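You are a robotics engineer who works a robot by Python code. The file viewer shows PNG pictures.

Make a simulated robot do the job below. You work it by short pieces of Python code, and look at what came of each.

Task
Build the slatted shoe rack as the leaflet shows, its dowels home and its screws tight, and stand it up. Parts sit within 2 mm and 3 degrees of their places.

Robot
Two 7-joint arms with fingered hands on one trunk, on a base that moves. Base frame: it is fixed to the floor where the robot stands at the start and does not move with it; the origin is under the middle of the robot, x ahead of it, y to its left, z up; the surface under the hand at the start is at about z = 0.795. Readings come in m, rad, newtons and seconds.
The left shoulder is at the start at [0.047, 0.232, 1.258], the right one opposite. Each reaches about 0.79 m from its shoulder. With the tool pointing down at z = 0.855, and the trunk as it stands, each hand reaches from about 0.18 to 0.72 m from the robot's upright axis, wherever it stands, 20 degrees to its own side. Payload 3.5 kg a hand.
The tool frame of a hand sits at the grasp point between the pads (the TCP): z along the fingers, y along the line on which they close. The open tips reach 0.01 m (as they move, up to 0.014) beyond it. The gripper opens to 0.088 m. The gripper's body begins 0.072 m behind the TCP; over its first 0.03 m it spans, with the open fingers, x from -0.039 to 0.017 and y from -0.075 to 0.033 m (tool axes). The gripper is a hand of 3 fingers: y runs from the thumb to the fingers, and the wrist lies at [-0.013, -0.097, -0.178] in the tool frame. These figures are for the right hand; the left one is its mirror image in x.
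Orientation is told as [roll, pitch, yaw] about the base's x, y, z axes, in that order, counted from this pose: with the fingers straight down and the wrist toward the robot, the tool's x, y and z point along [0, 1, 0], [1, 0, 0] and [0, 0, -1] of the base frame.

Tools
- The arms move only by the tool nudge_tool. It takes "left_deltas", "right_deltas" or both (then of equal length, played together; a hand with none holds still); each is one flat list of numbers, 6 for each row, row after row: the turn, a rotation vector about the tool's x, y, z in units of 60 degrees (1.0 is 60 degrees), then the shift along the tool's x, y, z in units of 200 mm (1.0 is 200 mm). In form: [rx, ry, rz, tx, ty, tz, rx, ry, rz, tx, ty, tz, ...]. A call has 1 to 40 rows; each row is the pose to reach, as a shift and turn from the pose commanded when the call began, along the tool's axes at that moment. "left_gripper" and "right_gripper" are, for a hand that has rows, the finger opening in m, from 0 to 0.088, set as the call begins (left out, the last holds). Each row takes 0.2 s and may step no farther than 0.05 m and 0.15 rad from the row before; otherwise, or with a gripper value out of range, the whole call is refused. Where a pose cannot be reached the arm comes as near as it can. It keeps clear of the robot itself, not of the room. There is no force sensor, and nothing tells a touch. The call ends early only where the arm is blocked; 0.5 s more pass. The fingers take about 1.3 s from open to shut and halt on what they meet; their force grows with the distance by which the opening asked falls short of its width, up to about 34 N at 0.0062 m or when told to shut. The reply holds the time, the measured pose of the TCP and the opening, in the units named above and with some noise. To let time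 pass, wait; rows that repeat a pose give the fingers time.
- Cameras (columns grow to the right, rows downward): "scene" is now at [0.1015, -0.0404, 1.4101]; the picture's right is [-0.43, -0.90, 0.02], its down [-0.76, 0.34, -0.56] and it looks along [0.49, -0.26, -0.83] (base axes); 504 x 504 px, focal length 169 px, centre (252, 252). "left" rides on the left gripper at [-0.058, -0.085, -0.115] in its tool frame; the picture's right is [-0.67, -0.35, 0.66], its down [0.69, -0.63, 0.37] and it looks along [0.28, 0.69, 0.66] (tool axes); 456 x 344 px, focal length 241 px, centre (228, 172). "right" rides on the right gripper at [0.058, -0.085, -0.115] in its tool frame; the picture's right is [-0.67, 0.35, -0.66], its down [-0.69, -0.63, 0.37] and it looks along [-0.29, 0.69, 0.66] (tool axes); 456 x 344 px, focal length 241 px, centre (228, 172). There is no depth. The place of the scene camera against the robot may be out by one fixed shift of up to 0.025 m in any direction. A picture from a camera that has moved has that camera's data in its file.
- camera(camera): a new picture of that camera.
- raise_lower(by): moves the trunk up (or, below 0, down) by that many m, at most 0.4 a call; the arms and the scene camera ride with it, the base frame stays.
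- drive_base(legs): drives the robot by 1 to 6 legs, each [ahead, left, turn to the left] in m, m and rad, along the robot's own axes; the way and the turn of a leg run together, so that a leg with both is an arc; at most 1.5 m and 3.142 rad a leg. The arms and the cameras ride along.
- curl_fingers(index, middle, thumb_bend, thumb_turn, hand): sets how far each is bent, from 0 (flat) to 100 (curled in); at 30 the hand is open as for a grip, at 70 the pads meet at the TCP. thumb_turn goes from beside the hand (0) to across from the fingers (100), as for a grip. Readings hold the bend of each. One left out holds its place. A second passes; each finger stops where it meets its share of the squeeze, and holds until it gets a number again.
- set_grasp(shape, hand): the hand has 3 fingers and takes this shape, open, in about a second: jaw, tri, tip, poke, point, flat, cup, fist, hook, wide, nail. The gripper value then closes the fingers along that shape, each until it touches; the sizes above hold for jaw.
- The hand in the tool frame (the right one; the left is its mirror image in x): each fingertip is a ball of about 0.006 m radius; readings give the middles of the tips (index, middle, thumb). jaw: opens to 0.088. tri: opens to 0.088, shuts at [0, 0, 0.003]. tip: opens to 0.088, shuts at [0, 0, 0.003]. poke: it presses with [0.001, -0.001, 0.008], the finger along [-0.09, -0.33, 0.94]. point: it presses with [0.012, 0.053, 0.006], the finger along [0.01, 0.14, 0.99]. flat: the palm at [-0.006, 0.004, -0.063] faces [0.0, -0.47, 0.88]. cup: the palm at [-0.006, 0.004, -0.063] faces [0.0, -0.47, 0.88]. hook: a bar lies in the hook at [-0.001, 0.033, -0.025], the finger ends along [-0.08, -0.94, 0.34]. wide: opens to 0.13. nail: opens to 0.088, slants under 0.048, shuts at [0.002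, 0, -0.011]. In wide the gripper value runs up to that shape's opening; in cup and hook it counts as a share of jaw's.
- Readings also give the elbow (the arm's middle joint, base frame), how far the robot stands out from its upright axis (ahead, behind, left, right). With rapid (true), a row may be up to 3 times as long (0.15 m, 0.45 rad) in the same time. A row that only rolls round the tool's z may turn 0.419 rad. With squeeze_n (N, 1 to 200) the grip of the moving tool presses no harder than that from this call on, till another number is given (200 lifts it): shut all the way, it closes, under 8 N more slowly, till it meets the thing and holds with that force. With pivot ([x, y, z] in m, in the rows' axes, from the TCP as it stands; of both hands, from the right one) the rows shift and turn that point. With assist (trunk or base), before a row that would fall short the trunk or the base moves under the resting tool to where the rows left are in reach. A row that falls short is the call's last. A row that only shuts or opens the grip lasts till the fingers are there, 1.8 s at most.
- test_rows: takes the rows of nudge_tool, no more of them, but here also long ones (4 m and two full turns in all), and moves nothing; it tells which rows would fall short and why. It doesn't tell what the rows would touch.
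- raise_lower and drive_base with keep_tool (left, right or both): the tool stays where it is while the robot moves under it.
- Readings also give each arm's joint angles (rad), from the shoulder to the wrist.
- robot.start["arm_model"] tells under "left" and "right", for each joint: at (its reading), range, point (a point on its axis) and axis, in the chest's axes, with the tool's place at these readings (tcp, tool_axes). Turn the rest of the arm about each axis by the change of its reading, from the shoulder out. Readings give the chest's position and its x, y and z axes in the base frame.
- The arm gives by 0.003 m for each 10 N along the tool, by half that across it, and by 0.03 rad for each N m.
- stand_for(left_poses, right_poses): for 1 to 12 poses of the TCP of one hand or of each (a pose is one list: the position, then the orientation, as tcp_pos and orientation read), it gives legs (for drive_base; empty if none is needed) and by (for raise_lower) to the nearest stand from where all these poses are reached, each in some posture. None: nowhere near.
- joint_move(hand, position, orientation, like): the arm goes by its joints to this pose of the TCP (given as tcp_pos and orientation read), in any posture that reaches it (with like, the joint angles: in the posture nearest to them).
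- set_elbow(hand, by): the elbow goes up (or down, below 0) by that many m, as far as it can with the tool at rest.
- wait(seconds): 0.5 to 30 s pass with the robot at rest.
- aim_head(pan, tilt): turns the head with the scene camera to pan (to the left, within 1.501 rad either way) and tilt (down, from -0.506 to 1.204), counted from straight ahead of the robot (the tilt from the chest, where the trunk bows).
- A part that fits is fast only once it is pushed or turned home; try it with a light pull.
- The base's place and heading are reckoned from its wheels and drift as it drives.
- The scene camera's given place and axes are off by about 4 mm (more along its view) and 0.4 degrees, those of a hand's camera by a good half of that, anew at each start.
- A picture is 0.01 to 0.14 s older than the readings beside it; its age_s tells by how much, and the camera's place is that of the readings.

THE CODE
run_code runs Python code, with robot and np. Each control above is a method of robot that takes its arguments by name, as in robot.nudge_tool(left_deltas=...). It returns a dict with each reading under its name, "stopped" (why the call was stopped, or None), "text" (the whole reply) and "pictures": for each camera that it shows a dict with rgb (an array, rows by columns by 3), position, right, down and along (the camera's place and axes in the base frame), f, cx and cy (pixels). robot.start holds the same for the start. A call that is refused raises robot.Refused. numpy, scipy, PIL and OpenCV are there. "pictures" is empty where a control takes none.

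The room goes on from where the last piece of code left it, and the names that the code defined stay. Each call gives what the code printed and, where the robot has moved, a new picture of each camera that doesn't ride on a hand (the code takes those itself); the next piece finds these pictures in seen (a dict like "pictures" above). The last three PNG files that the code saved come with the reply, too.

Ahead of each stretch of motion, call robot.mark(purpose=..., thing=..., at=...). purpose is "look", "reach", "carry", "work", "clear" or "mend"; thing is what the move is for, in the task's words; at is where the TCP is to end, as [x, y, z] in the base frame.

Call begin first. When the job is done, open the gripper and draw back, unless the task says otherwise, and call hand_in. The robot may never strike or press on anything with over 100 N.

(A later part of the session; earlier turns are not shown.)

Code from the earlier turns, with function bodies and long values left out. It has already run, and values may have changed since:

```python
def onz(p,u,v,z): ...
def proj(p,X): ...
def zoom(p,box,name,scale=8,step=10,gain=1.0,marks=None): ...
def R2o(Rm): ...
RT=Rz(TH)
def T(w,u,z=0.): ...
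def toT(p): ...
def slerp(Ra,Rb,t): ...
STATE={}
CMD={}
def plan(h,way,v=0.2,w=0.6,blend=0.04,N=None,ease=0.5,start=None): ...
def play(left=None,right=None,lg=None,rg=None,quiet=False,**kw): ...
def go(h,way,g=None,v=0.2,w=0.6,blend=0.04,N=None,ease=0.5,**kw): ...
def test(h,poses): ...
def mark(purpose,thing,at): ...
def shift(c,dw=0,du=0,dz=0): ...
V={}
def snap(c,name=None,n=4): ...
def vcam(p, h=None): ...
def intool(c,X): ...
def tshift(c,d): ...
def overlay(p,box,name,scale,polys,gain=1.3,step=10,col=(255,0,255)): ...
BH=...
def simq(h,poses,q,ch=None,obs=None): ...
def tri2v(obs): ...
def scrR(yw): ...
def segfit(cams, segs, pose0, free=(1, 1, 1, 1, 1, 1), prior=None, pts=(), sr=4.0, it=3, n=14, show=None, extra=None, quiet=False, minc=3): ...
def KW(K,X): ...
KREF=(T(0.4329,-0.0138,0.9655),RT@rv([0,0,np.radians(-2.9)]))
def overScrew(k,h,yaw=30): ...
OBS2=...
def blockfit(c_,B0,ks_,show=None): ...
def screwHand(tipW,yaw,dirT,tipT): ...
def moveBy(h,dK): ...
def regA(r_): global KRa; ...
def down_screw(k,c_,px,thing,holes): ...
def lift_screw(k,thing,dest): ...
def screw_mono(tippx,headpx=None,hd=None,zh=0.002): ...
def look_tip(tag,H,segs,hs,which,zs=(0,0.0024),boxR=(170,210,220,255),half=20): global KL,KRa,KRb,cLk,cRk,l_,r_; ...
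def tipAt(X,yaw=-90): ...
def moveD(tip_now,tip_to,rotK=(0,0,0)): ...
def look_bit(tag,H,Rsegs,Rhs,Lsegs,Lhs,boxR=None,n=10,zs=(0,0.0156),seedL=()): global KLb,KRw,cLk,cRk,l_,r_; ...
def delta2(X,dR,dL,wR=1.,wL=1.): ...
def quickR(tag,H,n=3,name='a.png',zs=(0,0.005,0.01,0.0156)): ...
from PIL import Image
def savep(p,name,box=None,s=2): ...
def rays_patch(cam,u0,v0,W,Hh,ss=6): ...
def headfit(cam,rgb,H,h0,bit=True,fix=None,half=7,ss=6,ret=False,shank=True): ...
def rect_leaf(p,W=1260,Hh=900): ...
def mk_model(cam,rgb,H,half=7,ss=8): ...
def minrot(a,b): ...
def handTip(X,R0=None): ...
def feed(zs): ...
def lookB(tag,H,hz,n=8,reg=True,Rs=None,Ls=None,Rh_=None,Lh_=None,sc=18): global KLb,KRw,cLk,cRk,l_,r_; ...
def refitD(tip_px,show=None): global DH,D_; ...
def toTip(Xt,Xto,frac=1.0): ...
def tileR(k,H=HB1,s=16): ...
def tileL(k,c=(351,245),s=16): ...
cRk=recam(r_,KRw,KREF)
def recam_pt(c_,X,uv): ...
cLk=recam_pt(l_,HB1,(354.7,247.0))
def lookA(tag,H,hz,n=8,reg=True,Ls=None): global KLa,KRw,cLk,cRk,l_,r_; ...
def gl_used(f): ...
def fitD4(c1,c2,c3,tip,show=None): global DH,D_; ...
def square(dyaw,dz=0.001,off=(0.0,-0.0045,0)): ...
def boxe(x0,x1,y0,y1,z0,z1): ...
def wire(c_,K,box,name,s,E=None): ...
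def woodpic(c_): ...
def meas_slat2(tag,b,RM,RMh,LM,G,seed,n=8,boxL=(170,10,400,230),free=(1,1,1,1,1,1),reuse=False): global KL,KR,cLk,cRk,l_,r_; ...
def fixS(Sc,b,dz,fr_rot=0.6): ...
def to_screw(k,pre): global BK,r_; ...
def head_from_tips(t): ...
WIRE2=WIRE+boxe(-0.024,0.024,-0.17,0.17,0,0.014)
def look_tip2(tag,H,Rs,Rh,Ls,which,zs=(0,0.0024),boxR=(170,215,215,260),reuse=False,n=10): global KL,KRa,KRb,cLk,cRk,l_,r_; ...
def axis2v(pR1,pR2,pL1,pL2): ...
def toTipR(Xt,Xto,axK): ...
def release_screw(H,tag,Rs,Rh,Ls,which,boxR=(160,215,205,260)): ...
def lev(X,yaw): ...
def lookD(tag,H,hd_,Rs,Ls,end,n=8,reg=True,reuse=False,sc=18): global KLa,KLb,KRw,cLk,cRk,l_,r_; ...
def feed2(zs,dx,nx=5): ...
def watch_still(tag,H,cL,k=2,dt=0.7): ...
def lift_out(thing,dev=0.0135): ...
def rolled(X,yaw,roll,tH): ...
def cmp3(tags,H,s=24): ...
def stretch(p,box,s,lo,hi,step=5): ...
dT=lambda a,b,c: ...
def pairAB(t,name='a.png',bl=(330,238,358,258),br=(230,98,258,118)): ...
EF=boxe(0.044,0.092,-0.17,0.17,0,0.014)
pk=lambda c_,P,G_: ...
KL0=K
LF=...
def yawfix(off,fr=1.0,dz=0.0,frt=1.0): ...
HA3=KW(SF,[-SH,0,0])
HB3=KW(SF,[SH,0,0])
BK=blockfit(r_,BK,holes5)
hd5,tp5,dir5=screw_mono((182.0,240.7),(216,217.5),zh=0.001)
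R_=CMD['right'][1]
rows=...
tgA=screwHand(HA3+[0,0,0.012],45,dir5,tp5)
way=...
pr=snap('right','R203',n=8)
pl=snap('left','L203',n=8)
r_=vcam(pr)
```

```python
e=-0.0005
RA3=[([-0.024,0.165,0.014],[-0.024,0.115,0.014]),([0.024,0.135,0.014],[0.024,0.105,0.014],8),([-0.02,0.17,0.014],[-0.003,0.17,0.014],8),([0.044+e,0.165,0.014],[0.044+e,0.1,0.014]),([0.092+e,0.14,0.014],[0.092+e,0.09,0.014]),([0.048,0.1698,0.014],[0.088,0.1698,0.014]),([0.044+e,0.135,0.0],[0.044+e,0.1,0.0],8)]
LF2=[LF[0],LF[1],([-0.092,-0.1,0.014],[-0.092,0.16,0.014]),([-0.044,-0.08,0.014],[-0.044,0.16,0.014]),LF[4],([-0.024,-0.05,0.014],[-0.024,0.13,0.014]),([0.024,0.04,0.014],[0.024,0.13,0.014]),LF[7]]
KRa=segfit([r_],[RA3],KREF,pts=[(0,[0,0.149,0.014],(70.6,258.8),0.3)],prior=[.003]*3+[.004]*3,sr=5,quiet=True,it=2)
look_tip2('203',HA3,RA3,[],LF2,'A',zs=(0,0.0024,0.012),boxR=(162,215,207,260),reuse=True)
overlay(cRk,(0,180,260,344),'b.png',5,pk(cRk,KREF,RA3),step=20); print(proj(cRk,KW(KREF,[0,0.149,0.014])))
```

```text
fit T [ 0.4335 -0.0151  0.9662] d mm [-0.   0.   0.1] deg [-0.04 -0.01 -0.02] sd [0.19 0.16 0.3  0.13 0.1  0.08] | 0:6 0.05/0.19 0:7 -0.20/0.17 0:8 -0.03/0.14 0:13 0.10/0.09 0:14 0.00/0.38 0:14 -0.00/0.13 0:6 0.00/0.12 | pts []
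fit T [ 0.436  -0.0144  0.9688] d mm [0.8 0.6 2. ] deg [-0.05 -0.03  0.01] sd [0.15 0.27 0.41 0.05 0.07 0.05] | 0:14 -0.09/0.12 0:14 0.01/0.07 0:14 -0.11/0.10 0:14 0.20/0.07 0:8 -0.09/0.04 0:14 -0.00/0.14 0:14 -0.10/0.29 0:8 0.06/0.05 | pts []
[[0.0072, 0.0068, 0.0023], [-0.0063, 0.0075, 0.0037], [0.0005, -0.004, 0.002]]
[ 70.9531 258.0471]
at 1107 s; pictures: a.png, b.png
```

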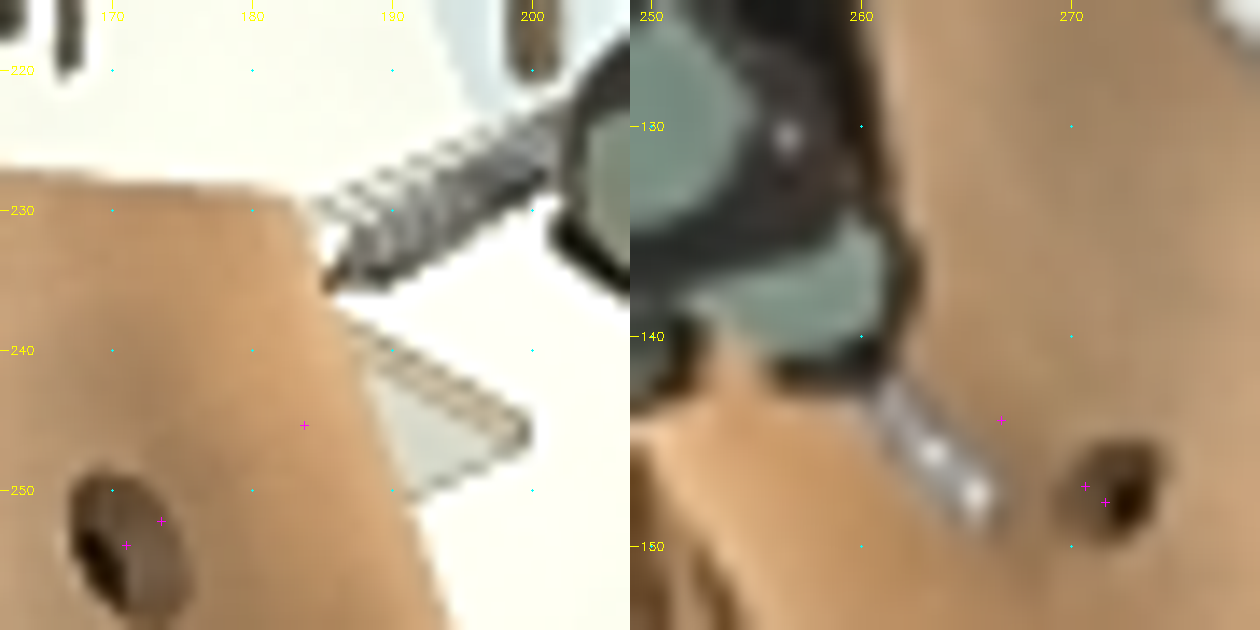

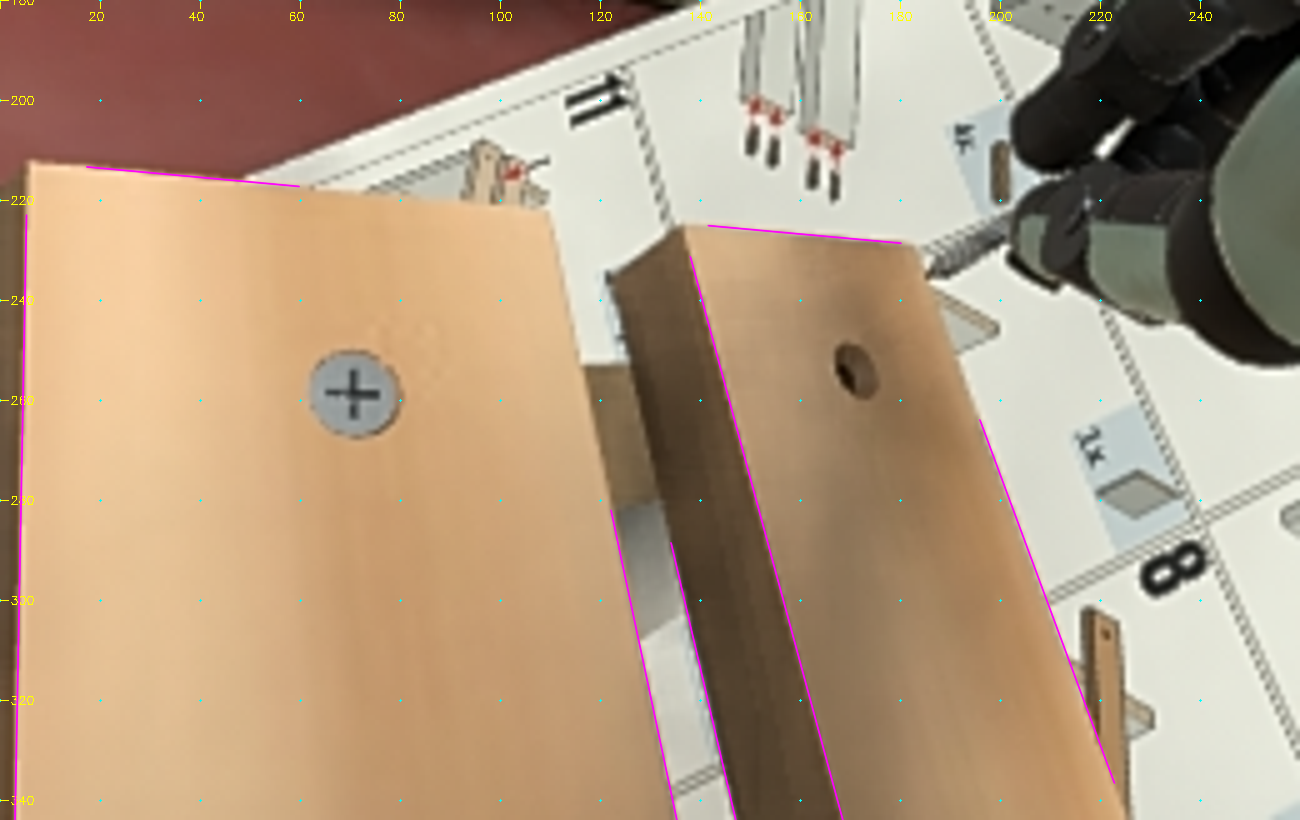

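```python
Xt,e1=tri2v([(cRk,(185.0,235.8)),(cLk,(266.7,149.4))]); print(toT(Xt),e1,(KREF[1].T@(Xt-HA3))*1e3)
Hh,e2=tri2v([(cRk,(171.3,254.1)),(cLk,(271.9,147.4))]); print('hole',(KREF[1].T@(Hh-HA3))*1e3,e2)
ax=axis2v((185.0,235.8),(201,226.0),(266.7,149.4),(260.6,142.4))
print(proj(cRk,[Xt+ax*0.015,Xt+ax*0.03]),proj(cLk,[Xt+ax*0.015,Xt+ax*0.03]))
print('head in tool',intool(cRk,Xt+ax*0.03) if False else r_['tool'][1].T@( (KRa[0]+KRa[1]@KREF[1].T@(Xt+ax*0.03-KREF[0]))-r_['tool'][0]))
```

```text
[0.5124 0.1383 0.9919] [[-0.4, -0.1], [-0.2, -0.0]] [ 4.2518  7.1285 12.3917]
hole [-0.5811 -0.257   0.38  ] [[-0.3, -0.1], [-0.2, -0.0]]
axis K [-0.13  -0.099  0.987] plane angle sin 0.96
[[199.4385 226.5991]
 [215.4817 216.7586]] [[260.5536 142.5956]
 [254.2681 135.3908]]
head in tool [0.0006 0.0025 0.0028]
at 1107 s; pictures: none, as the robot has not moved
```

```python
Hh=HA3+KREF[1]@np.array([-0.0002,-0.0001,0])
tg=toTipR(Xt,Hh+[0,0,0.0024],(-0.125,-0.095)); mid=toTipR(Xt,Hh+[0,0,0.007],(-0.12,-0.09))
print(np.degrees(R2o(RT.T@tg[1])))
play(right=plan('right',[mid,tg],N=5,blend=0.003))
look_tip2('204',HA3,RA3,[],LF2,'A',zs=(0,0.0024),boxR=(162,215,207,260))
```

```text
[ -1.5858 -18.0981  45.1093]
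right t=1108.7 T [0.5057 0.1246 1.0134] rpy [ -1.9 -18.3  45.1] dev mm [-0.9 -0.9  0.4] deg [-0.12 -0.37 -0.15] grip 0.0001 elb [ 0.41 -0.28  1.13] q [ 1.69  0.14 -1.15  1.34  1.01 -1.33  1.42] 
fit T [ 0.4327 -0.0152  0.9658] d mm [-0.   0.  -0.1] deg [ 0.   -0.03 -0.02] sd [0.15 0.14 0.3  0.13 0.1  0.07] | 0:14 0.02/0.15 0:8 -0.16/0.53 0:8 0.00/0.14 0:14 0.09/0.03 0:14 -0.01/0.32 0:14 -0.01/0.14 0:8 -0.01/0.08 | pts []
fit T [ 0.4361 -0.0144  0.9688] d mm [ 0.1 -0.  -0. ] deg [ 0.   -0.01  0.01] sd [0.13 0.23 0.34 0.05 0.07 0.05] | 0:14 -0.11/0.16 0:14 0.00/0.06 0:14 -0.06/0.08 0:14 0.29/0.06 0:8 -0.00/0.05 0:14 -0.01/0.21 0:14 -0.11/0.05 0:8 0.10/0.04 | pts []
[[0.0072, 0.0068, 0.0023], [-0.0063, 0.0075, 0.0037], [0.0005, -0.004, 0.002]]
at 1109 s; pictures: scene, a.png
```

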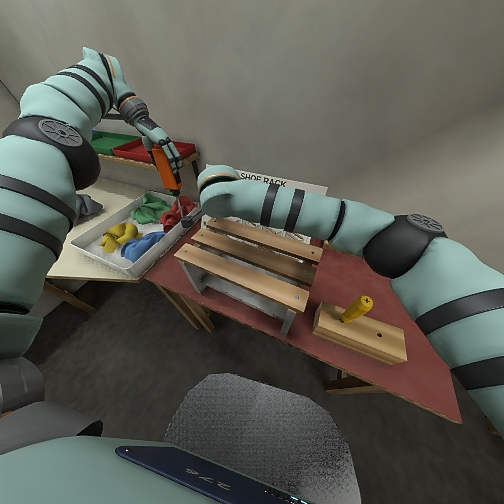

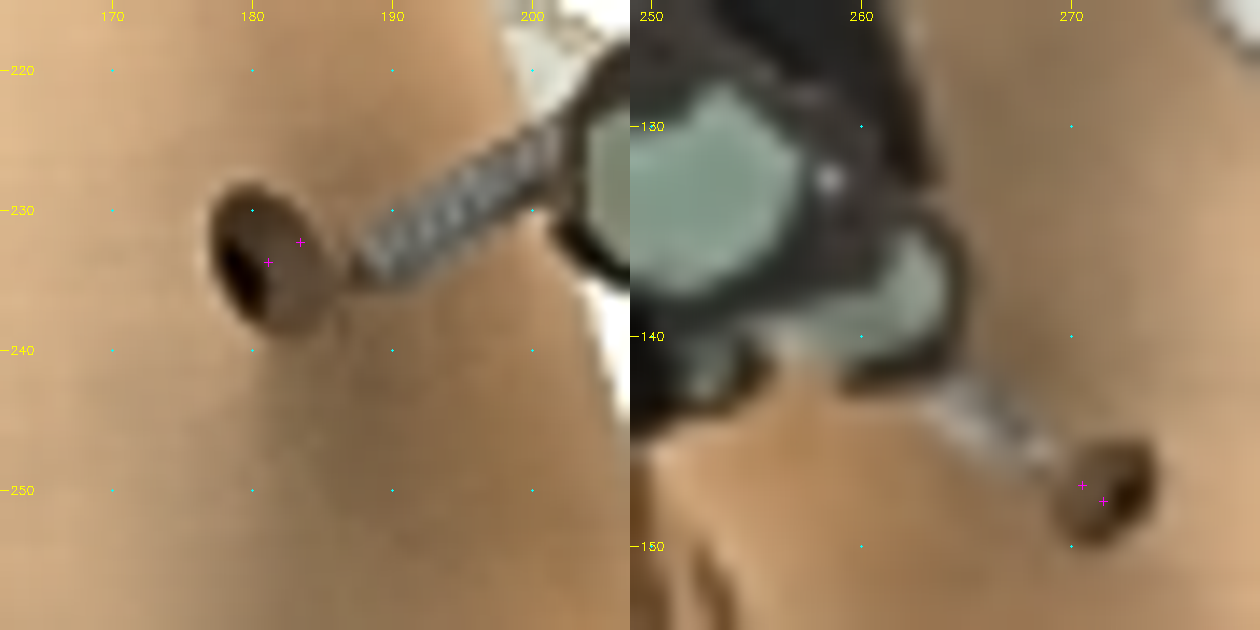

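```python
Xt,e1=tri2v([(cRk,(186.0,235.6)),(cLk,(269.6,146.6))]); print(toT(Xt),e1,(KREF[1].T@(Xt-HA3))*1e3)
Hh,e2=tri2v([(cRk,(181.2,233.7)),(cLk,(271.6,147.4))]); print('hole',(KREF[1].T@(Hh-HA3))*1e3,e2)
ax=axis2v((186.0,235.6),(201.5,226.0),(269.6,146.6),(264.0,142.3))
print(proj(cRk,[Xt+ax*0.015,Xt+ax*0.03]),proj(cLk,[Xt+ax*0.015,Xt+ax*0.03]))
print('head in tool',r_['tool'][1].T@( (KRa[0]+KRa[1]@KREF[1].T@(Xt+ax*0.03-KREF[0]))-r_['tool'][0]))
```

```text
[0.5087 0.1289 0.9818] [[-0.7, -0.1], [-0.4, -0.0]] [ 1.0294 -2.3931  2.3327]
hole [-0.477  -0.1729  0.4065] [[-0.1, -0.0], [-0.1, -0.0]]
axis K [0.008 0.007 1.   ] plane angle sin 0.99
[[200.3461 226.1066]
 [216.5157 216.0696]] [[262.8778 141.7235]
 [256.1299 136.5514]]
head in tool [-0.0001  0.0039  0.0034]
at 1109 s; pictures: none, as the robot has not moved
```

```python
p_,R_=CMD['right']; dxy=KREF[1]@np.array([-0.0014,0.0021,0])
rows=[(p_+dxy*0.6,R_),(p_+dxy,R_)]+plan('right',[(p_+dxy-[0,0,0.014],R_)],v=0.014,start=(p_+dxy,R_))
mark('carry','screw',rows[-1][0]); play(right=rows)
look_tip2('205',HA3,RA3,[],LF2,'A',zs=(0,0.015),boxR=(175,200,220,245))
```

```text
right t=1110.9 T [0.5051 0.1274 0.9986] rpy [ -1.9 -18.3  45.1] dev mm [-0.2 -0.3 -0.4] deg [-0.12 -0.37 -0.15] grip 0.0001 elb [ 0.4  -0.27  1.12] q [ 1.66  0.13 -1.17  1.33  0.97 -1.31  1.42] 
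fit T [ 0.4331 -0.0149  0.9649] d mm [-0.1  0.   0. ] deg [-0.01 -0.01 -0.02] sd [0.15 0.15 0.29 0.13 0.1  0.08] | 0:14 0.06/0.09 0:8 -0.25/0.13 0:8 0.06/0.13 0:14 0.10/0.08 0:14 0.01/0.54 0:13 -0.01/0.31 0:8 0.00/0.05 | pts []
fit T [ 0.436  -0.0143  0.9686] d mm [-0.1  0.  -0.2] deg [-0.02 -0.02  0.01] sd [0.14 0.23 0.36 0.05 0.07 0.05] | 0:14 -0.10/0.14 0:14 -0.02/0.05 0:14 -0.11/0.09 0:14 0.21/0.09 0:8 -0.05/0.05 0:14 0.05/0.15 0:14 -0.09/0.11 0:8 0.10/0.05 | pts []
[[0.0072, 0.0068, 0.0023], [-0.0063, 0.0075, 0.0037], [0.0005, -0.004, 0.002]]
at 1111 s; pictures: scene, a.png
```

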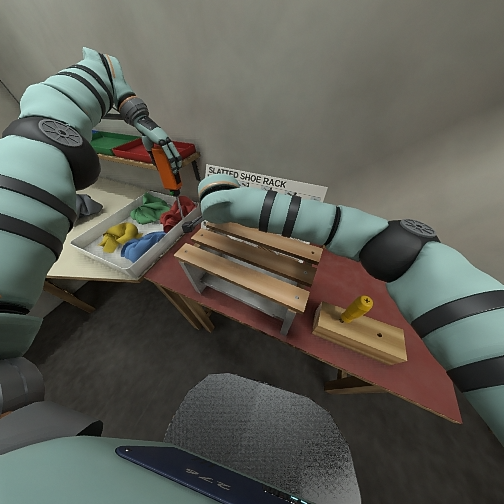

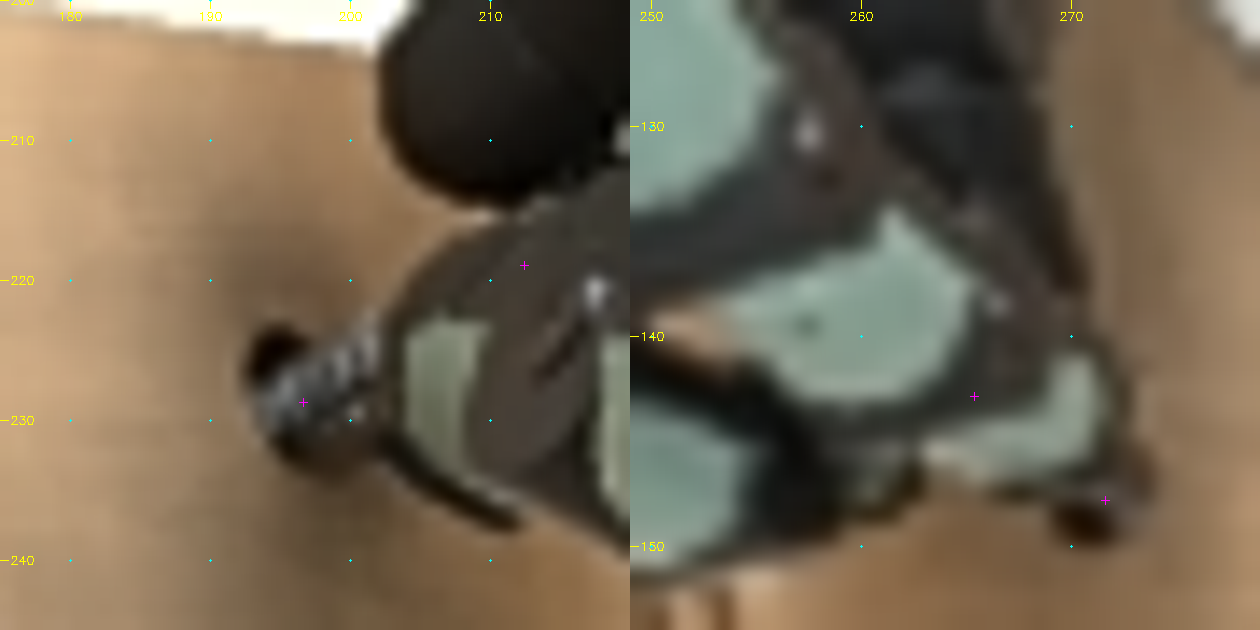

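```python
release_screw(HA3,'206',RA3,[],LF2,'A',boxR=(150,210,195,255))
```

```text
right t=1113.6 T [0.5052 0.1278 1.034 ] rpy [ -1.9 -18.3  45.1] dev mm [-0.1  0.2  0. ] deg [-0.12 -0.37 -0.15] grip 0.0159 elb [ 0.4  -0.27  1.14] q [ 1.72  0.14 -1.12  1.33  1.05 -1.36  1.4 ] 
fit T [ 0.4328 -0.015   0.9661] d mm [-0.  -0.  -0.1] deg [ 0.04 -0.01 -0.  ] sd [0.21 0.14 0.36 0.15 0.12 0.08] | 0:3 0.09/0.13 0:8 0.09/0.27 0:8 0.05/0.16 0:14 -0.01/0.08 0:14 0.10/0.38 0:14 -0.01/0.24 0:8 -0.20/0.22 | pts []
fit T [ 0.436  -0.0142  0.9688] d mm [0.  0.1 0.2] deg [ 0.01 -0.01 -0.  ] sd [0.13 0.23 0.34 0.05 0.07 0.05] | 0:14 -0.10/0.13 0:14 0.00/0.05 0:14 -0.10/0.08 0:14 0.30/0.07 0:8 -0.05/0.05 0:14 0.00/0.25 0:14 -0.10/0.05 0:8 0.09/0.06 | pts []
[[0.0069, 0.014, 0.0032], [-0.0069, 0.0138, 0.0031], [-0.0005, -0.0137, 0.0021]]
at 1114 s; pictures: scene, a.png
```

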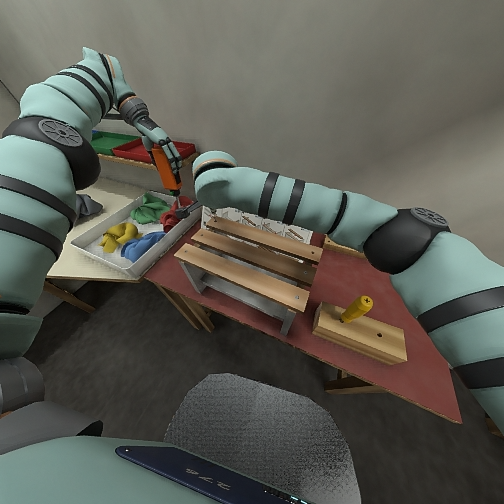

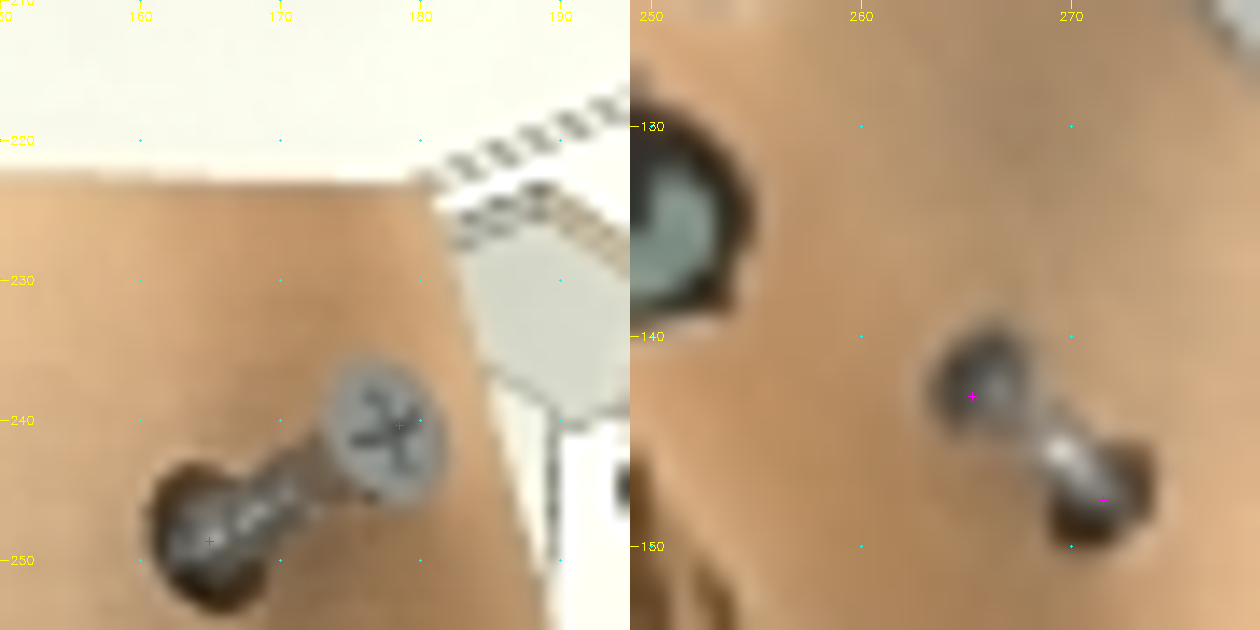

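```python
HEAD_A3,e_=tri2v([(cRk,(177.6,240.8)),(cLk,(265.6,142.2))]); print((KREF[1].T@(HEAD_A3-HA3))*1e3,e_)
R_=CMD['right'][1]
pre=[(T(0.505,0.05,1.06),slerp(R_,scrR(30),0.15)),(T(0.51,-0.13,1.06),slerp(R_,scrR(30),0.5)),(T(0.585,-0.29,1.02),slerp(R_,scrR(30),0.85)),(T(0.715,-0.375,0.915),scrR(30))]
rows=plan('right',pre+[overScrew('s6',0.026)],v=0.2); print(len(rows)); test('right',rows); res=simq('right',rows,np.array(STATE['right_joint angles']),obs=OBS2); print(res)
assert res[1]['yellow']>0.035 and res[1]['leaf']>0.05
pr=to_screw('s6',pre)
holes6=['d4','d5','d6','d7','s3','s4','s5']
BK=blockfit(r_,BK,holes6)
zoom(pr,(165,195,235,260),'a.png',scale=14,gain=1.4,marks=proj(r_,[KW(BK,BH['s6']),KW(BK,BH['s6']+[0,0,0.0082])]))
```

```text
[-0.9148 -0.3177 15.0554] [[0.1, 0.0], [0.1, 0.0]]
20
every row is in reach
right fingertips at the last pose, as now bent (base frame): [[0.608, -0.595, 0.856], [0.611, -0.609, 0.856], [0.582, -0.608, 0.855]]
(array([ 1.0706,  0.944 , -0.8031,  1.0511,  1.5629, -0.9215,  0.0901]), {'e': 0.0, 'm': 0.395, 'yellow': 0.082, 'A': 0.055, 'B': 0.068, 'leaf': 0.098, 'body': 0.199}, array([ 0.38, -0.55,  1.05]))
right t=1118.6 T [ 0.7466 -0.4045  0.8575] rpy [-2.8 -4.3 30.1] dev mm [-0.4 -0.1 -0.9] deg [-0.23 -0.1  -0.05] grip 0.0159 elb [ 0.38 -0.56  1.06] q [ 1.08  0.97 -0.83  1.1   1.55 -0.91  0.14] 
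radii [np.float64(4.49), np.float64(4.49), np.float64(4.48), np.float64(4.5), np.float64(2.48), np.float64(2.38), np.float64(2.4)]
fit T [ 0.7214 -0.2251  0.8226] d mm [-0.3 -0.2  0.4] deg [0.   0.   0.06] sd [0.2  0.06 0.19 0.08] |  | pts [[-0.0, 0.1], [-0.1, 0.1], [-0.0, -0.0], [-0.1, -0.0], [0.0, -0.0], [0.1, -0.1], [0.1, -0.0]]
at 1119 s; pictures: scene, a.png
```

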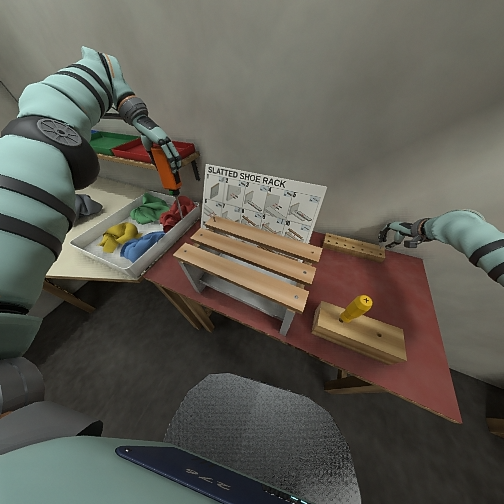

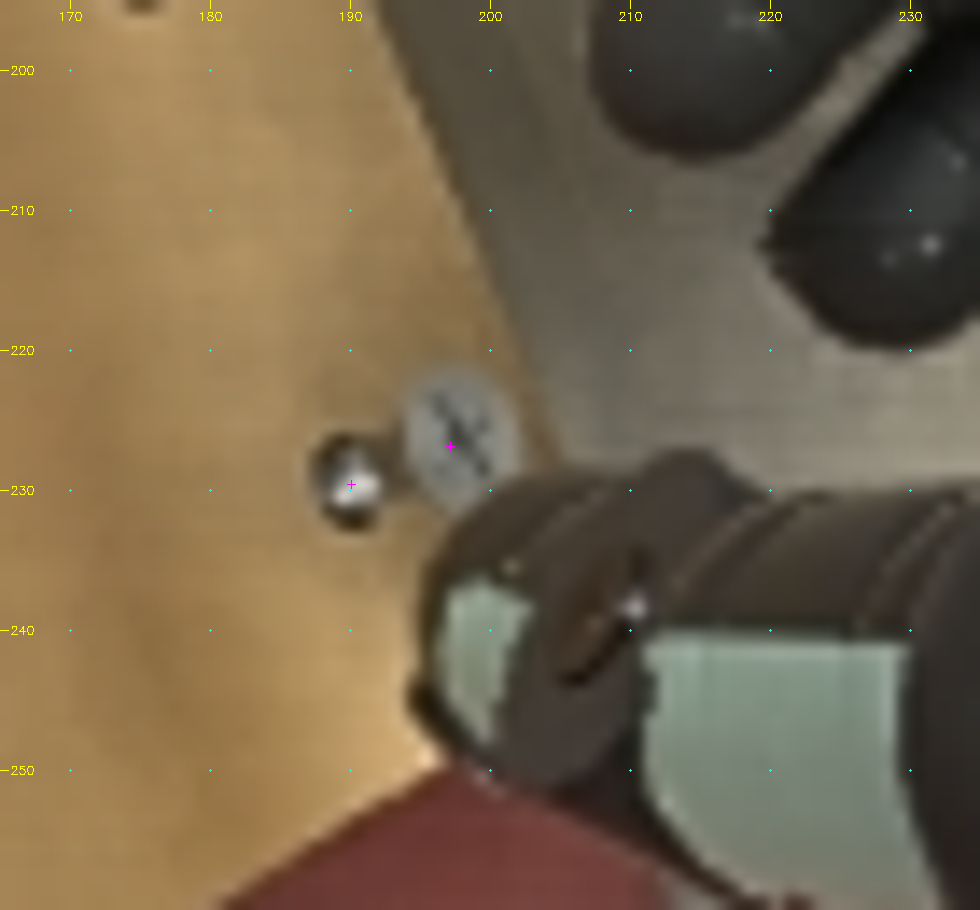

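```python
k='s6'; Hd=onz(r_,198.0,226.4,KW(BK,[0,0,0.0082])[2]); Hb=KW(BK,BH[k]); Gp=Hb+(Hd-Hb)*(6.0/8.2); print('lean mm',(toT(Hd-Hb)*1e3).round(1))
d=intool(r_,Gp)-[0.0002,-0.0003,0.0045]; c0_=CMD['right']; mark('reach','screw',tshift(c0_,d)[0])
go('right',[tshift(c0_,[d[0],d[1],d[2]-0.012]),tshift(c0_,d)],v=0.04,blend=0.004)
pr=snap('right','down_'+k,n=8); r_=vcam(pr); B=blockfit(r_,BK,['d5','d6','d7','s3','s4','s5'])
print('hole in tool',intool(r_,KW(B,BH[k])).round(4),STATE['right_fingertips'])
ims=[zoom(V[k_],(195,195,240,245),None,scale=9,gain=1.7,marks=[(215.7,219.8)]) for k_ in ('down_s3','down_s5','down_s6')]
Image.fromarray(np.hstack(ims)).save('a.png')
```

```text
lean mm [0.9 0.  8.2]
right t=1120.1 T [ 0.7523 -0.4042  0.8335] rpy [-2.8 -4.5 30.2] dev mm [-1.   0.5 -0.5] deg [-0.19 -0.27  0.12] grip 0.0159 elb [ 0.38 -0.55  1.04] q [ 1.06  0.91 -0.83  1.    1.55 -0.87  0.05] 
radii [np.float64(4.53), np.float64(4.55), np.float64(4.53), np.float64(2.46), np.float64(2.48), np.float64(2.5)]
fit T [ 0.7215 -0.224   0.822 ] d mm [-1.6 -0.8  1. ] deg [0.   0.   0.46] sd [0.21 0.06 0.17 0.08] |  | pts [[-0.0, 0.0], [-0.0, 0.0], [-0.0, -0.0], [0.0, -0.0], [0.1, 0.0], [0.0, -0.0]]
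hole in tool [ 0.0007 -0.0003  0.0115] [[0.0069, 0.014, 0.0032], [-0.007, 0.0142, 0.0032], [-0.0005, -0.0137, 0.0021]]
at 1120 s; pictures: scene, a.png
```

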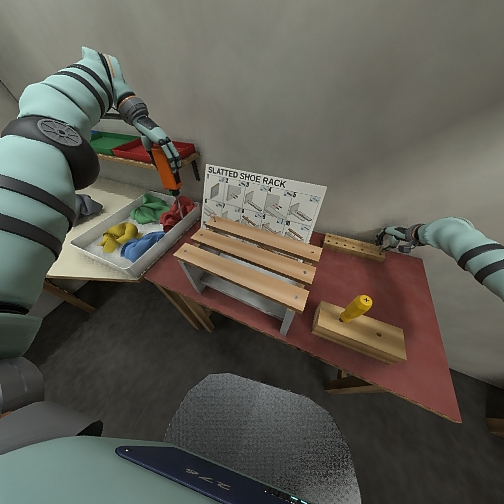

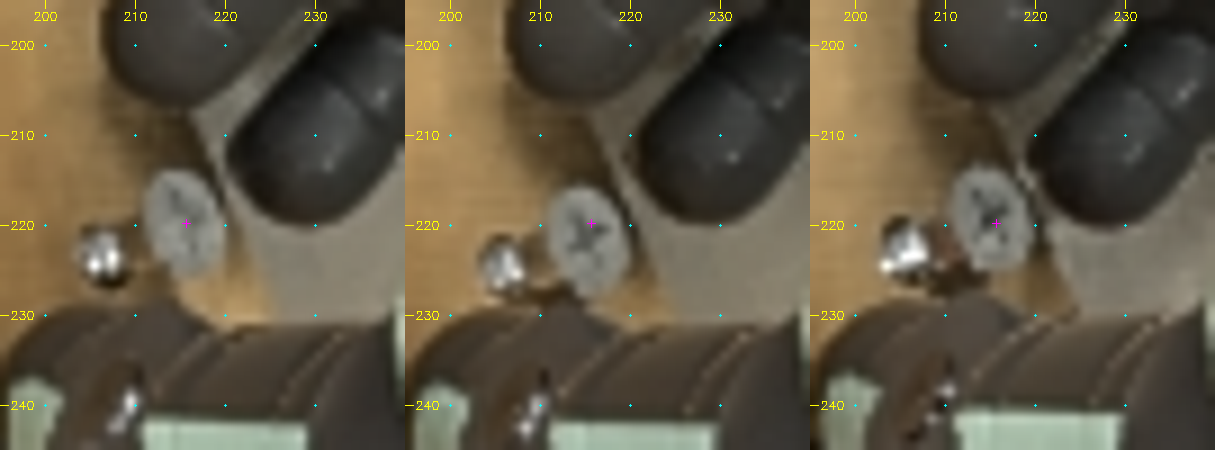

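```python
play(right=[shift(CMD['right'],dz=-0.0014)],quiet=True)
lift_screw('s6','screw',HB3+[0,0,0.02])
```

```text
right t=1122.1 T [ 0.7526 -0.4043  0.8347] rpy [-2.6 -4.3 30.1] dev mm [-0.7  0.4  2.1] deg [-0.13 -0.04  0.02] grip 0.0006 elb [ 0.39 -0.55  1.05] q [ 1.07  0.91 -0.83  1.    1.55 -0.87  0.05] 
[[0.0071, 0.0067, 0.0042], [-0.0066, 0.0042, 0.0021], [-0.0003, -0.0084, 0.0036]]
right t=1124.0 T [ 0.7528 -0.4044  0.8681] rpy [-2.6 -4.3 30.1] dev mm [-0.5  0.3  0.5] deg [-0.13 -0.04  0.02] grip 0.0012 elb [ 0.38 -0.56  1.06] q [ 1.1   0.96 -0.82  1.06  1.57 -0.94  0.12] 
[[0.007, 0.0065, 0.0027], [-0.0066, 0.0042, 0.0021], [0.0004, -0.0062, 0.0015]]
at 1124 s; pictures: scene, a.png
```

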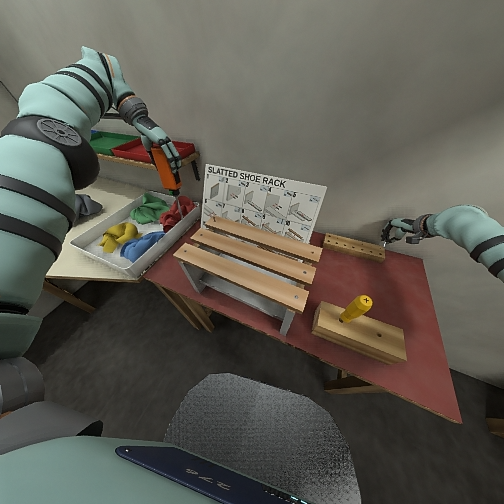

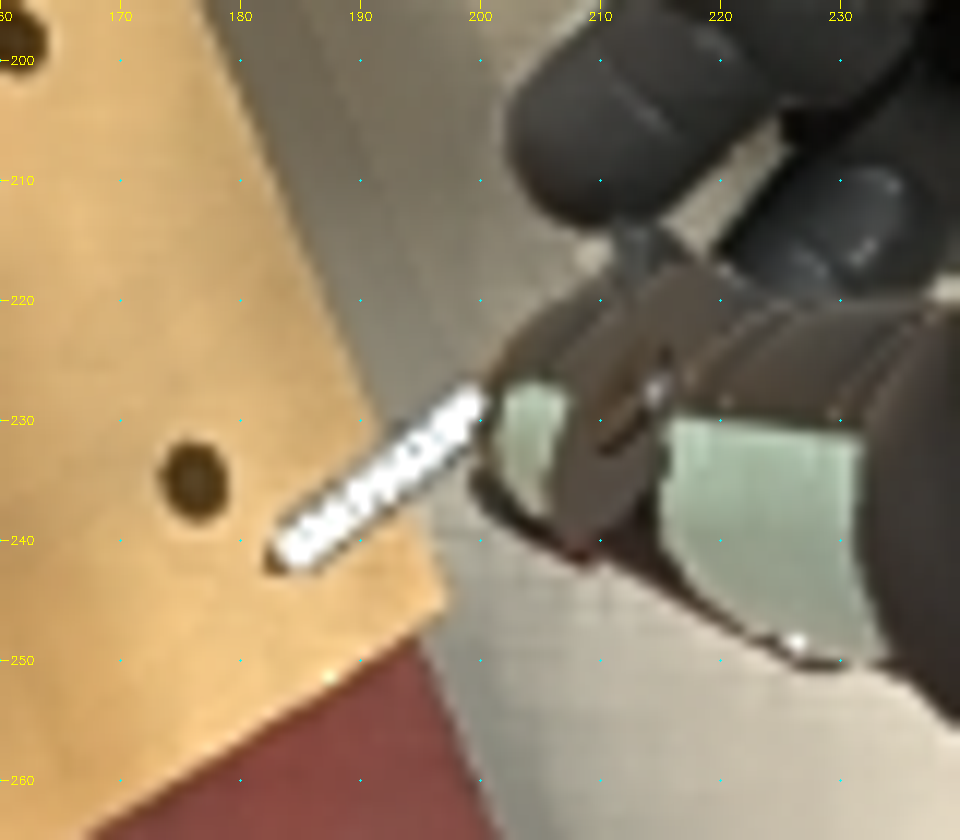

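```python
hd6,tp6,dir6=screw_mono((181.8,242.9),(214.8,218.0),zh=0.001)
dirU=dir6*0.85+np.array([0,0,1.])*0.15; dirU/=np.linalg.norm(dirU)
tgB=screwHand(HB3+[0,0,0.014],100,dirU,tp6); print(toT(tgB[0]),np.degrees(R2o(RT.T@tgB[1])))
R_=CMD['right'][1]
way=[(T(0.715,-0.37,0.94),slerp(R_,tgB[1],0.1)),(T(0.59,-0.29,1.045),slerp(R_,tgB[1],0.6)),(tgB[0]+dT(0.02,-0.03,0.018),slerp(R_,tgB[1],0.95)),tgB]
rows=plan('right',way,v=0.18); print(len(rows)); test('right',rows); res=simq('right',rows+[shift(tgB,dz=-0.026)],np.array(STATE['right_joint angles']),obs=OBS2); print(res)
print([toT(p+Rm@tp6).round(3).tolist() for p,Rm in rows])
```

```text
head [0.0015 0.0001 0.001 ] tip [ 0.0019 -0.0139  0.0275] dir [ 0.014 -0.467  0.884]
[ 0.4937 -0.1643  1.0243] [ -0.732  -23.7757 100.1541]
15
every row is in reach
right fingertips at the last pose, as now bent (base frame): [[0.417, -0.293, 1.024], [0.431, -0.297, 1.023], [0.423, -0.307, 1.019]]
(array([ 1.0205,  0.9024, -0.6224,  1.8113,  2.2628, -1.2225, -0.4029]), {'e': 0.0, 'm': 0.523, 'yellow': 0.071, 'A': 0.266, 'B': 0.017, 'leaf': 0.117, 'body': 0.275}, array([ 0.38, -0.55,  1.04]))
[[0.74, -0.407, 0.845], [0.731, -0.399, 0.862], [0.716, -0.386, 0.889], [0.698, -0.371, 0.915], [0.675, -0.356, 0.937], [0.653, -0.341, 0.957], [0.63, -0.325, 0.976], [0.608, -0.31, 0.995], [0.586, -0.291, 1.009], [0.566, -0.268, 1.014], [0.546, -0.242, 1.013], [0.526, -0.215, 1.012], [0.507, -0.188, 1.006], [0.496, -0.172, 0.997], [0.492, -0.166, 0.994]]
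at 1124 s; pictures: scene
```

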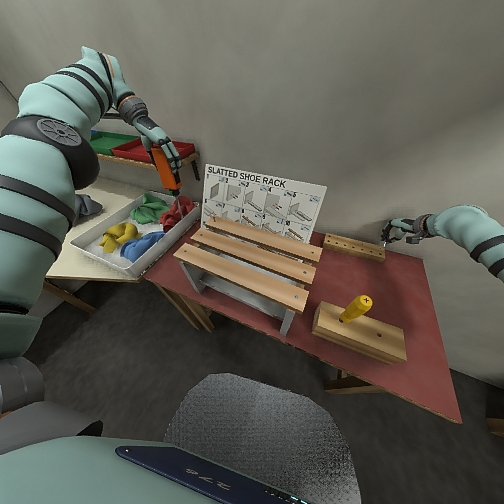

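```python
mark('carry','screw',tgB[0]); play(right=rows); print(STATE['right_fingertips'])
pr=snap('right','R207',n=8); pl=snap('left','L207',n=8); r_=vcam(pr); l_=vcam(pl)
wire(r_,KREF,(0,0,456,344),'a.png',3,E=boxe(-0.024,0.024,-0.17,0.17,0.014,0.014)+boxe(0.044,0.092,-0.17,0.17,0.014,0.014)+boxe(-0.092,-0.044,-0.17,0.17,0.014,0.014)); zoom(pl,(160,0,440,230),'b.png',scale=5,step=20,gain=1.3)
```

```text
right t=1128.2 T [ 0.4933 -0.1643  1.0236] rpy [ -0.6 -23.5 100. ] dev mm [-0.5  0.1 -0.7] deg [-0.3   0.04 -0.09] grip 0.0012 elb [ 0.38 -0.55  1.06] q [ 1.08  0.93 -0.62  1.82  2.29 -1.24 -0.34] 
[[0.007, 0.0065, 0.0027], [-0.0066, 0.0042, 0.0021], [0.0004, -0.0062, 0.0015]]
at 1128 s; pictures: scene, a.png, b.png
```

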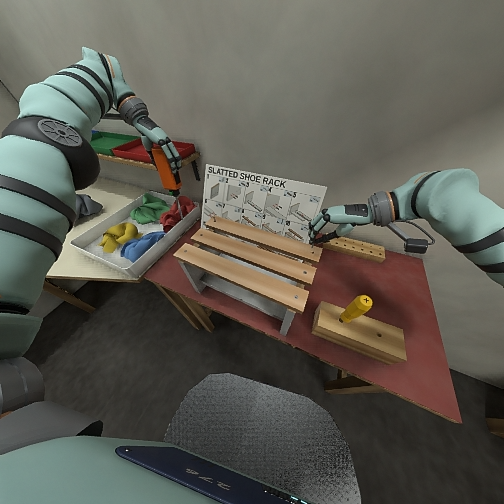

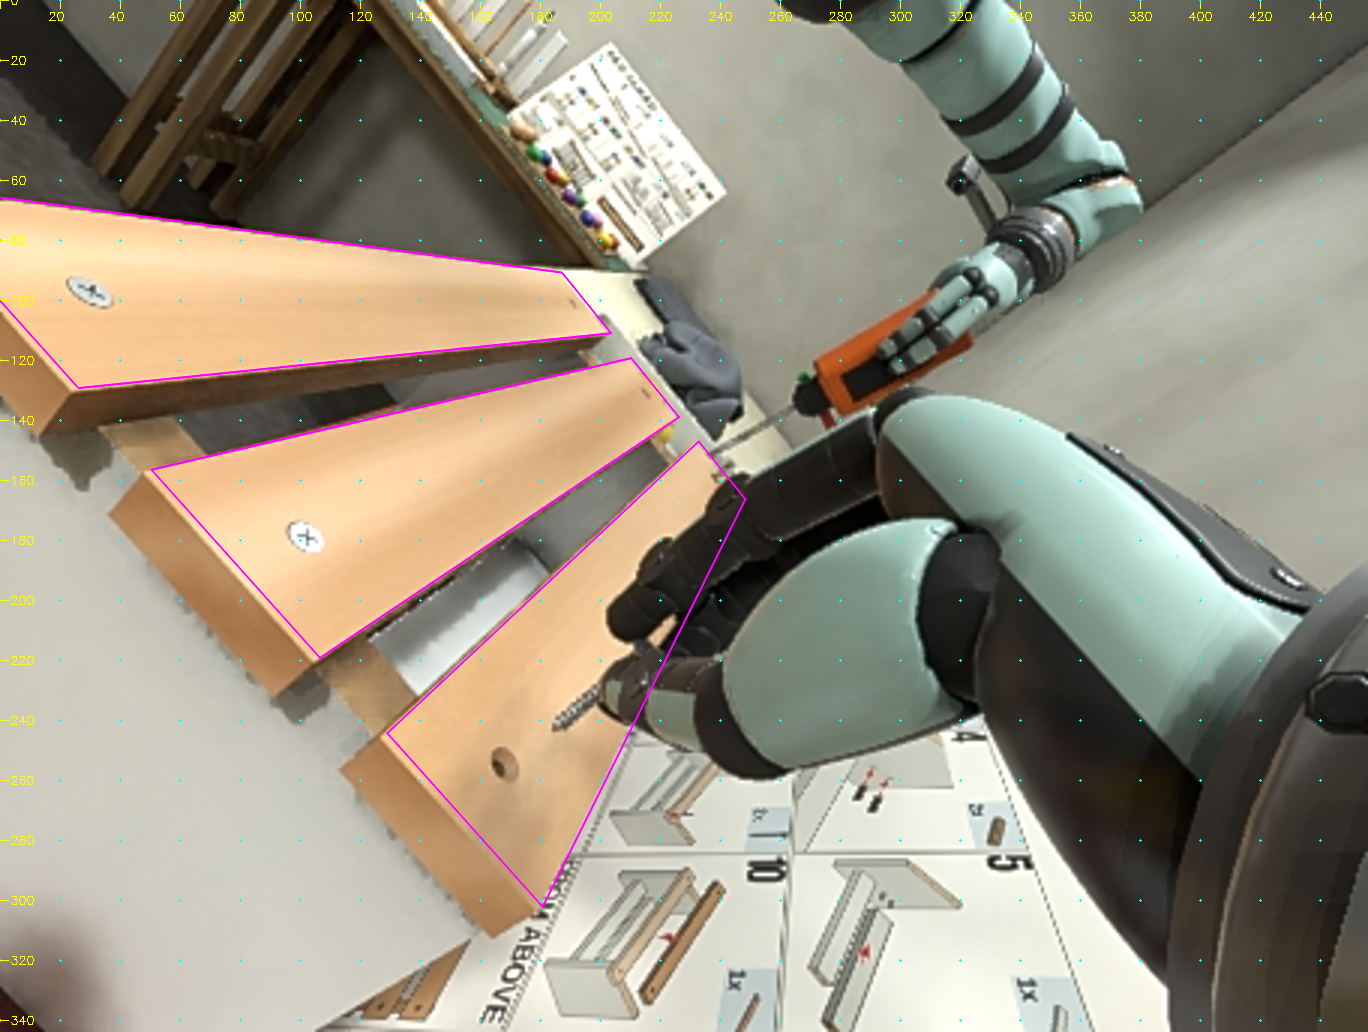

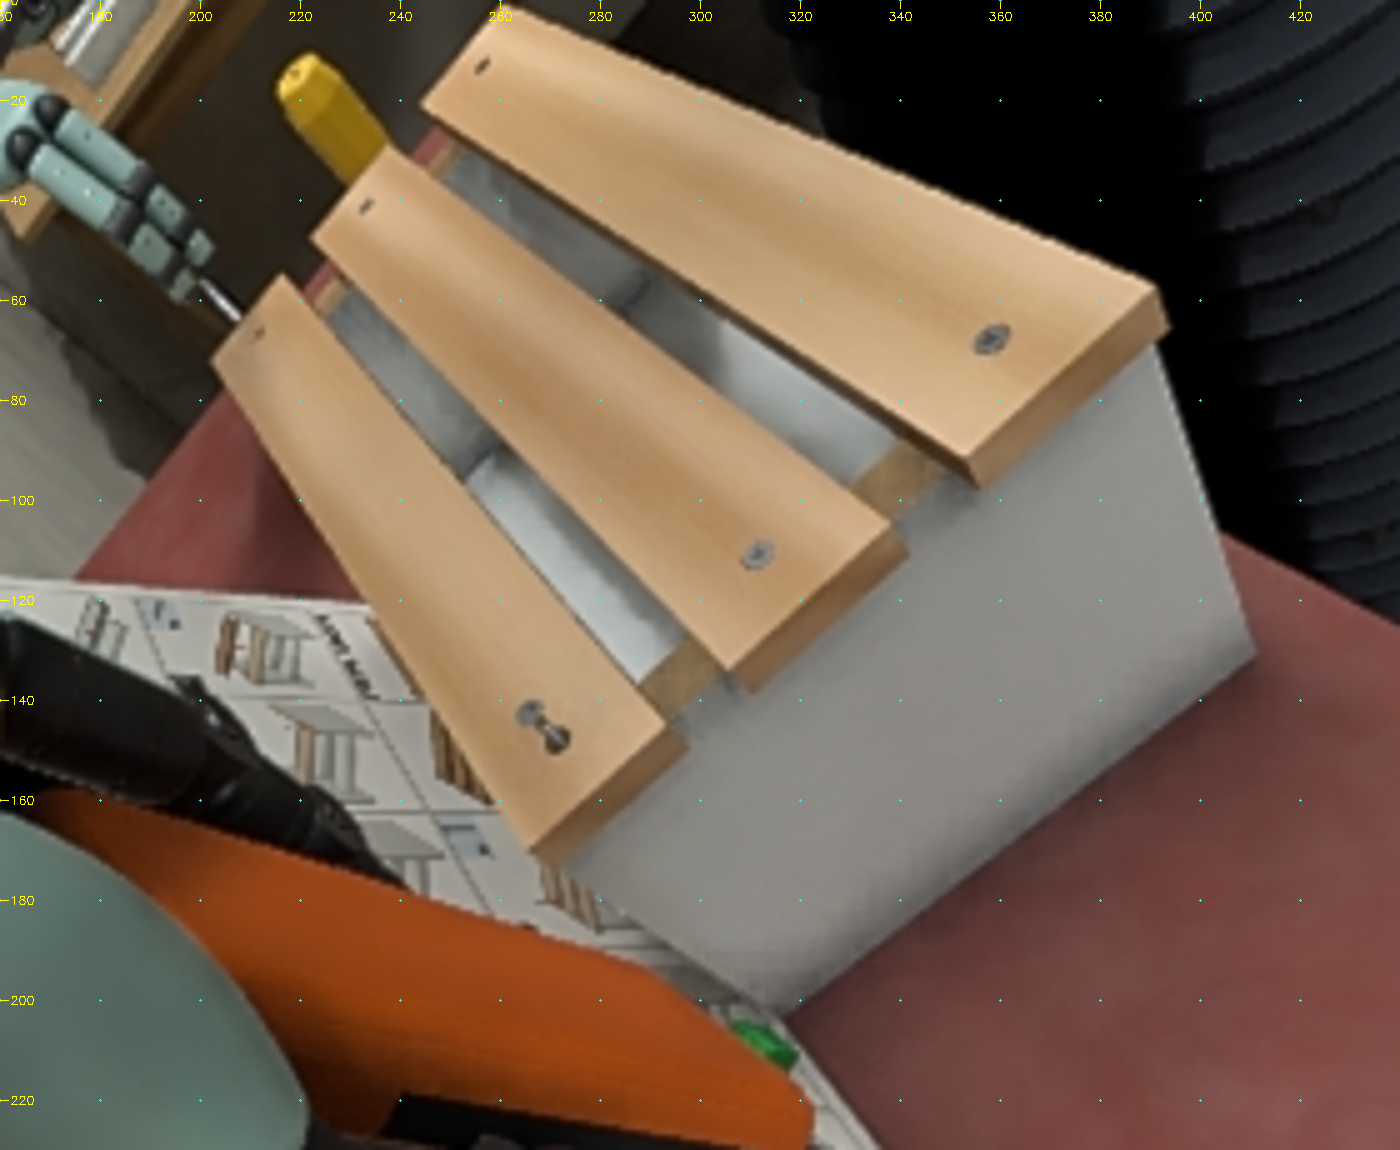

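```python
RB3=[([-0.092,-0.13,0.014],[-0.092,0.1,0.014]),([-0.044,-0.16,0.014],[-0.044,0.1,0.014]),([-0.024,-0.13,0.014],[-0.024,0.1,0.014]),([0.024,-0.135,0.014],[0.024,0.1,0.014]),([-0.02,-0.17,0.014],[0.02,-0.17,0.014]),([-0.062,-0.17,0.014],[-0.047,-0.17,0.014],6),([0.095,-0.158,-0.02],[0.095,-0.158,-0.06],6)]
LF3=LF+[([-0.02,-0.17,0.014],[-0.005,-0.17,0.014],4),([0.003,-0.17,0.014],[0.02,-0.17,0.014],4)]
KRb=segfit([r_],[RB3],KREF,prior=[.003]*3+[.004]*3,sr=4,quiet=True,it=2)
KL=KL0
look_tip2('207',HB3,RB3,[],LF3,'B',zs=(0,0.0024,0.014),boxR=(160,220,205,265),reuse=True)
print(proj(cRk,[KW(KREF,[0,-0.149,0.014]),KW(KREF,[-0.068,-0.149,0.014])]))
```

```text
fit T [ 0.433  -0.0153  0.9648] d mm [-0.   0.  -0.1] deg [-0.01  0.01  0.01] sd [0.14 0.13 0.27 0.1  0.1  0.07] | 0:14 -0.10/0.12 0:14 0.25/0.11 0:14 -0.26/0.23 0:14 -0.00/0.07 0:14 0.00/0.05 0:5 -0.09/0.00 0:6 -0.05/0.16 | pts []
fit T [ 0.4354 -0.015   0.9679] d mm [0.4 0.7 0.2] deg [-0.14  0.08 -0.04] sd [0.1  0.18 0.21 0.03 0.07 0.05] | 0:14 -0.20/0.15 0:14 0.10/0.07 0:14 -0.10/0.14 0:14 0.30/0.00 0:8 -0.10/0.05 0:14 -0.10/0.13 0:14 -0.00/0.06 0:8 0.10/0.05 0:5 0.01/0.05 0:4 -0.04/0.05 0:4 0.11/0.04 | pts []
[[0.007, 0.0065, 0.0027], [-0.0066, 0.0042, 0.0021], [0.0004, -0.0062, 0.0015]]
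[[101.9134 179.208 ]
 [ 29.9448  97.2236]]
at 1128 s; pictures: a.png
```

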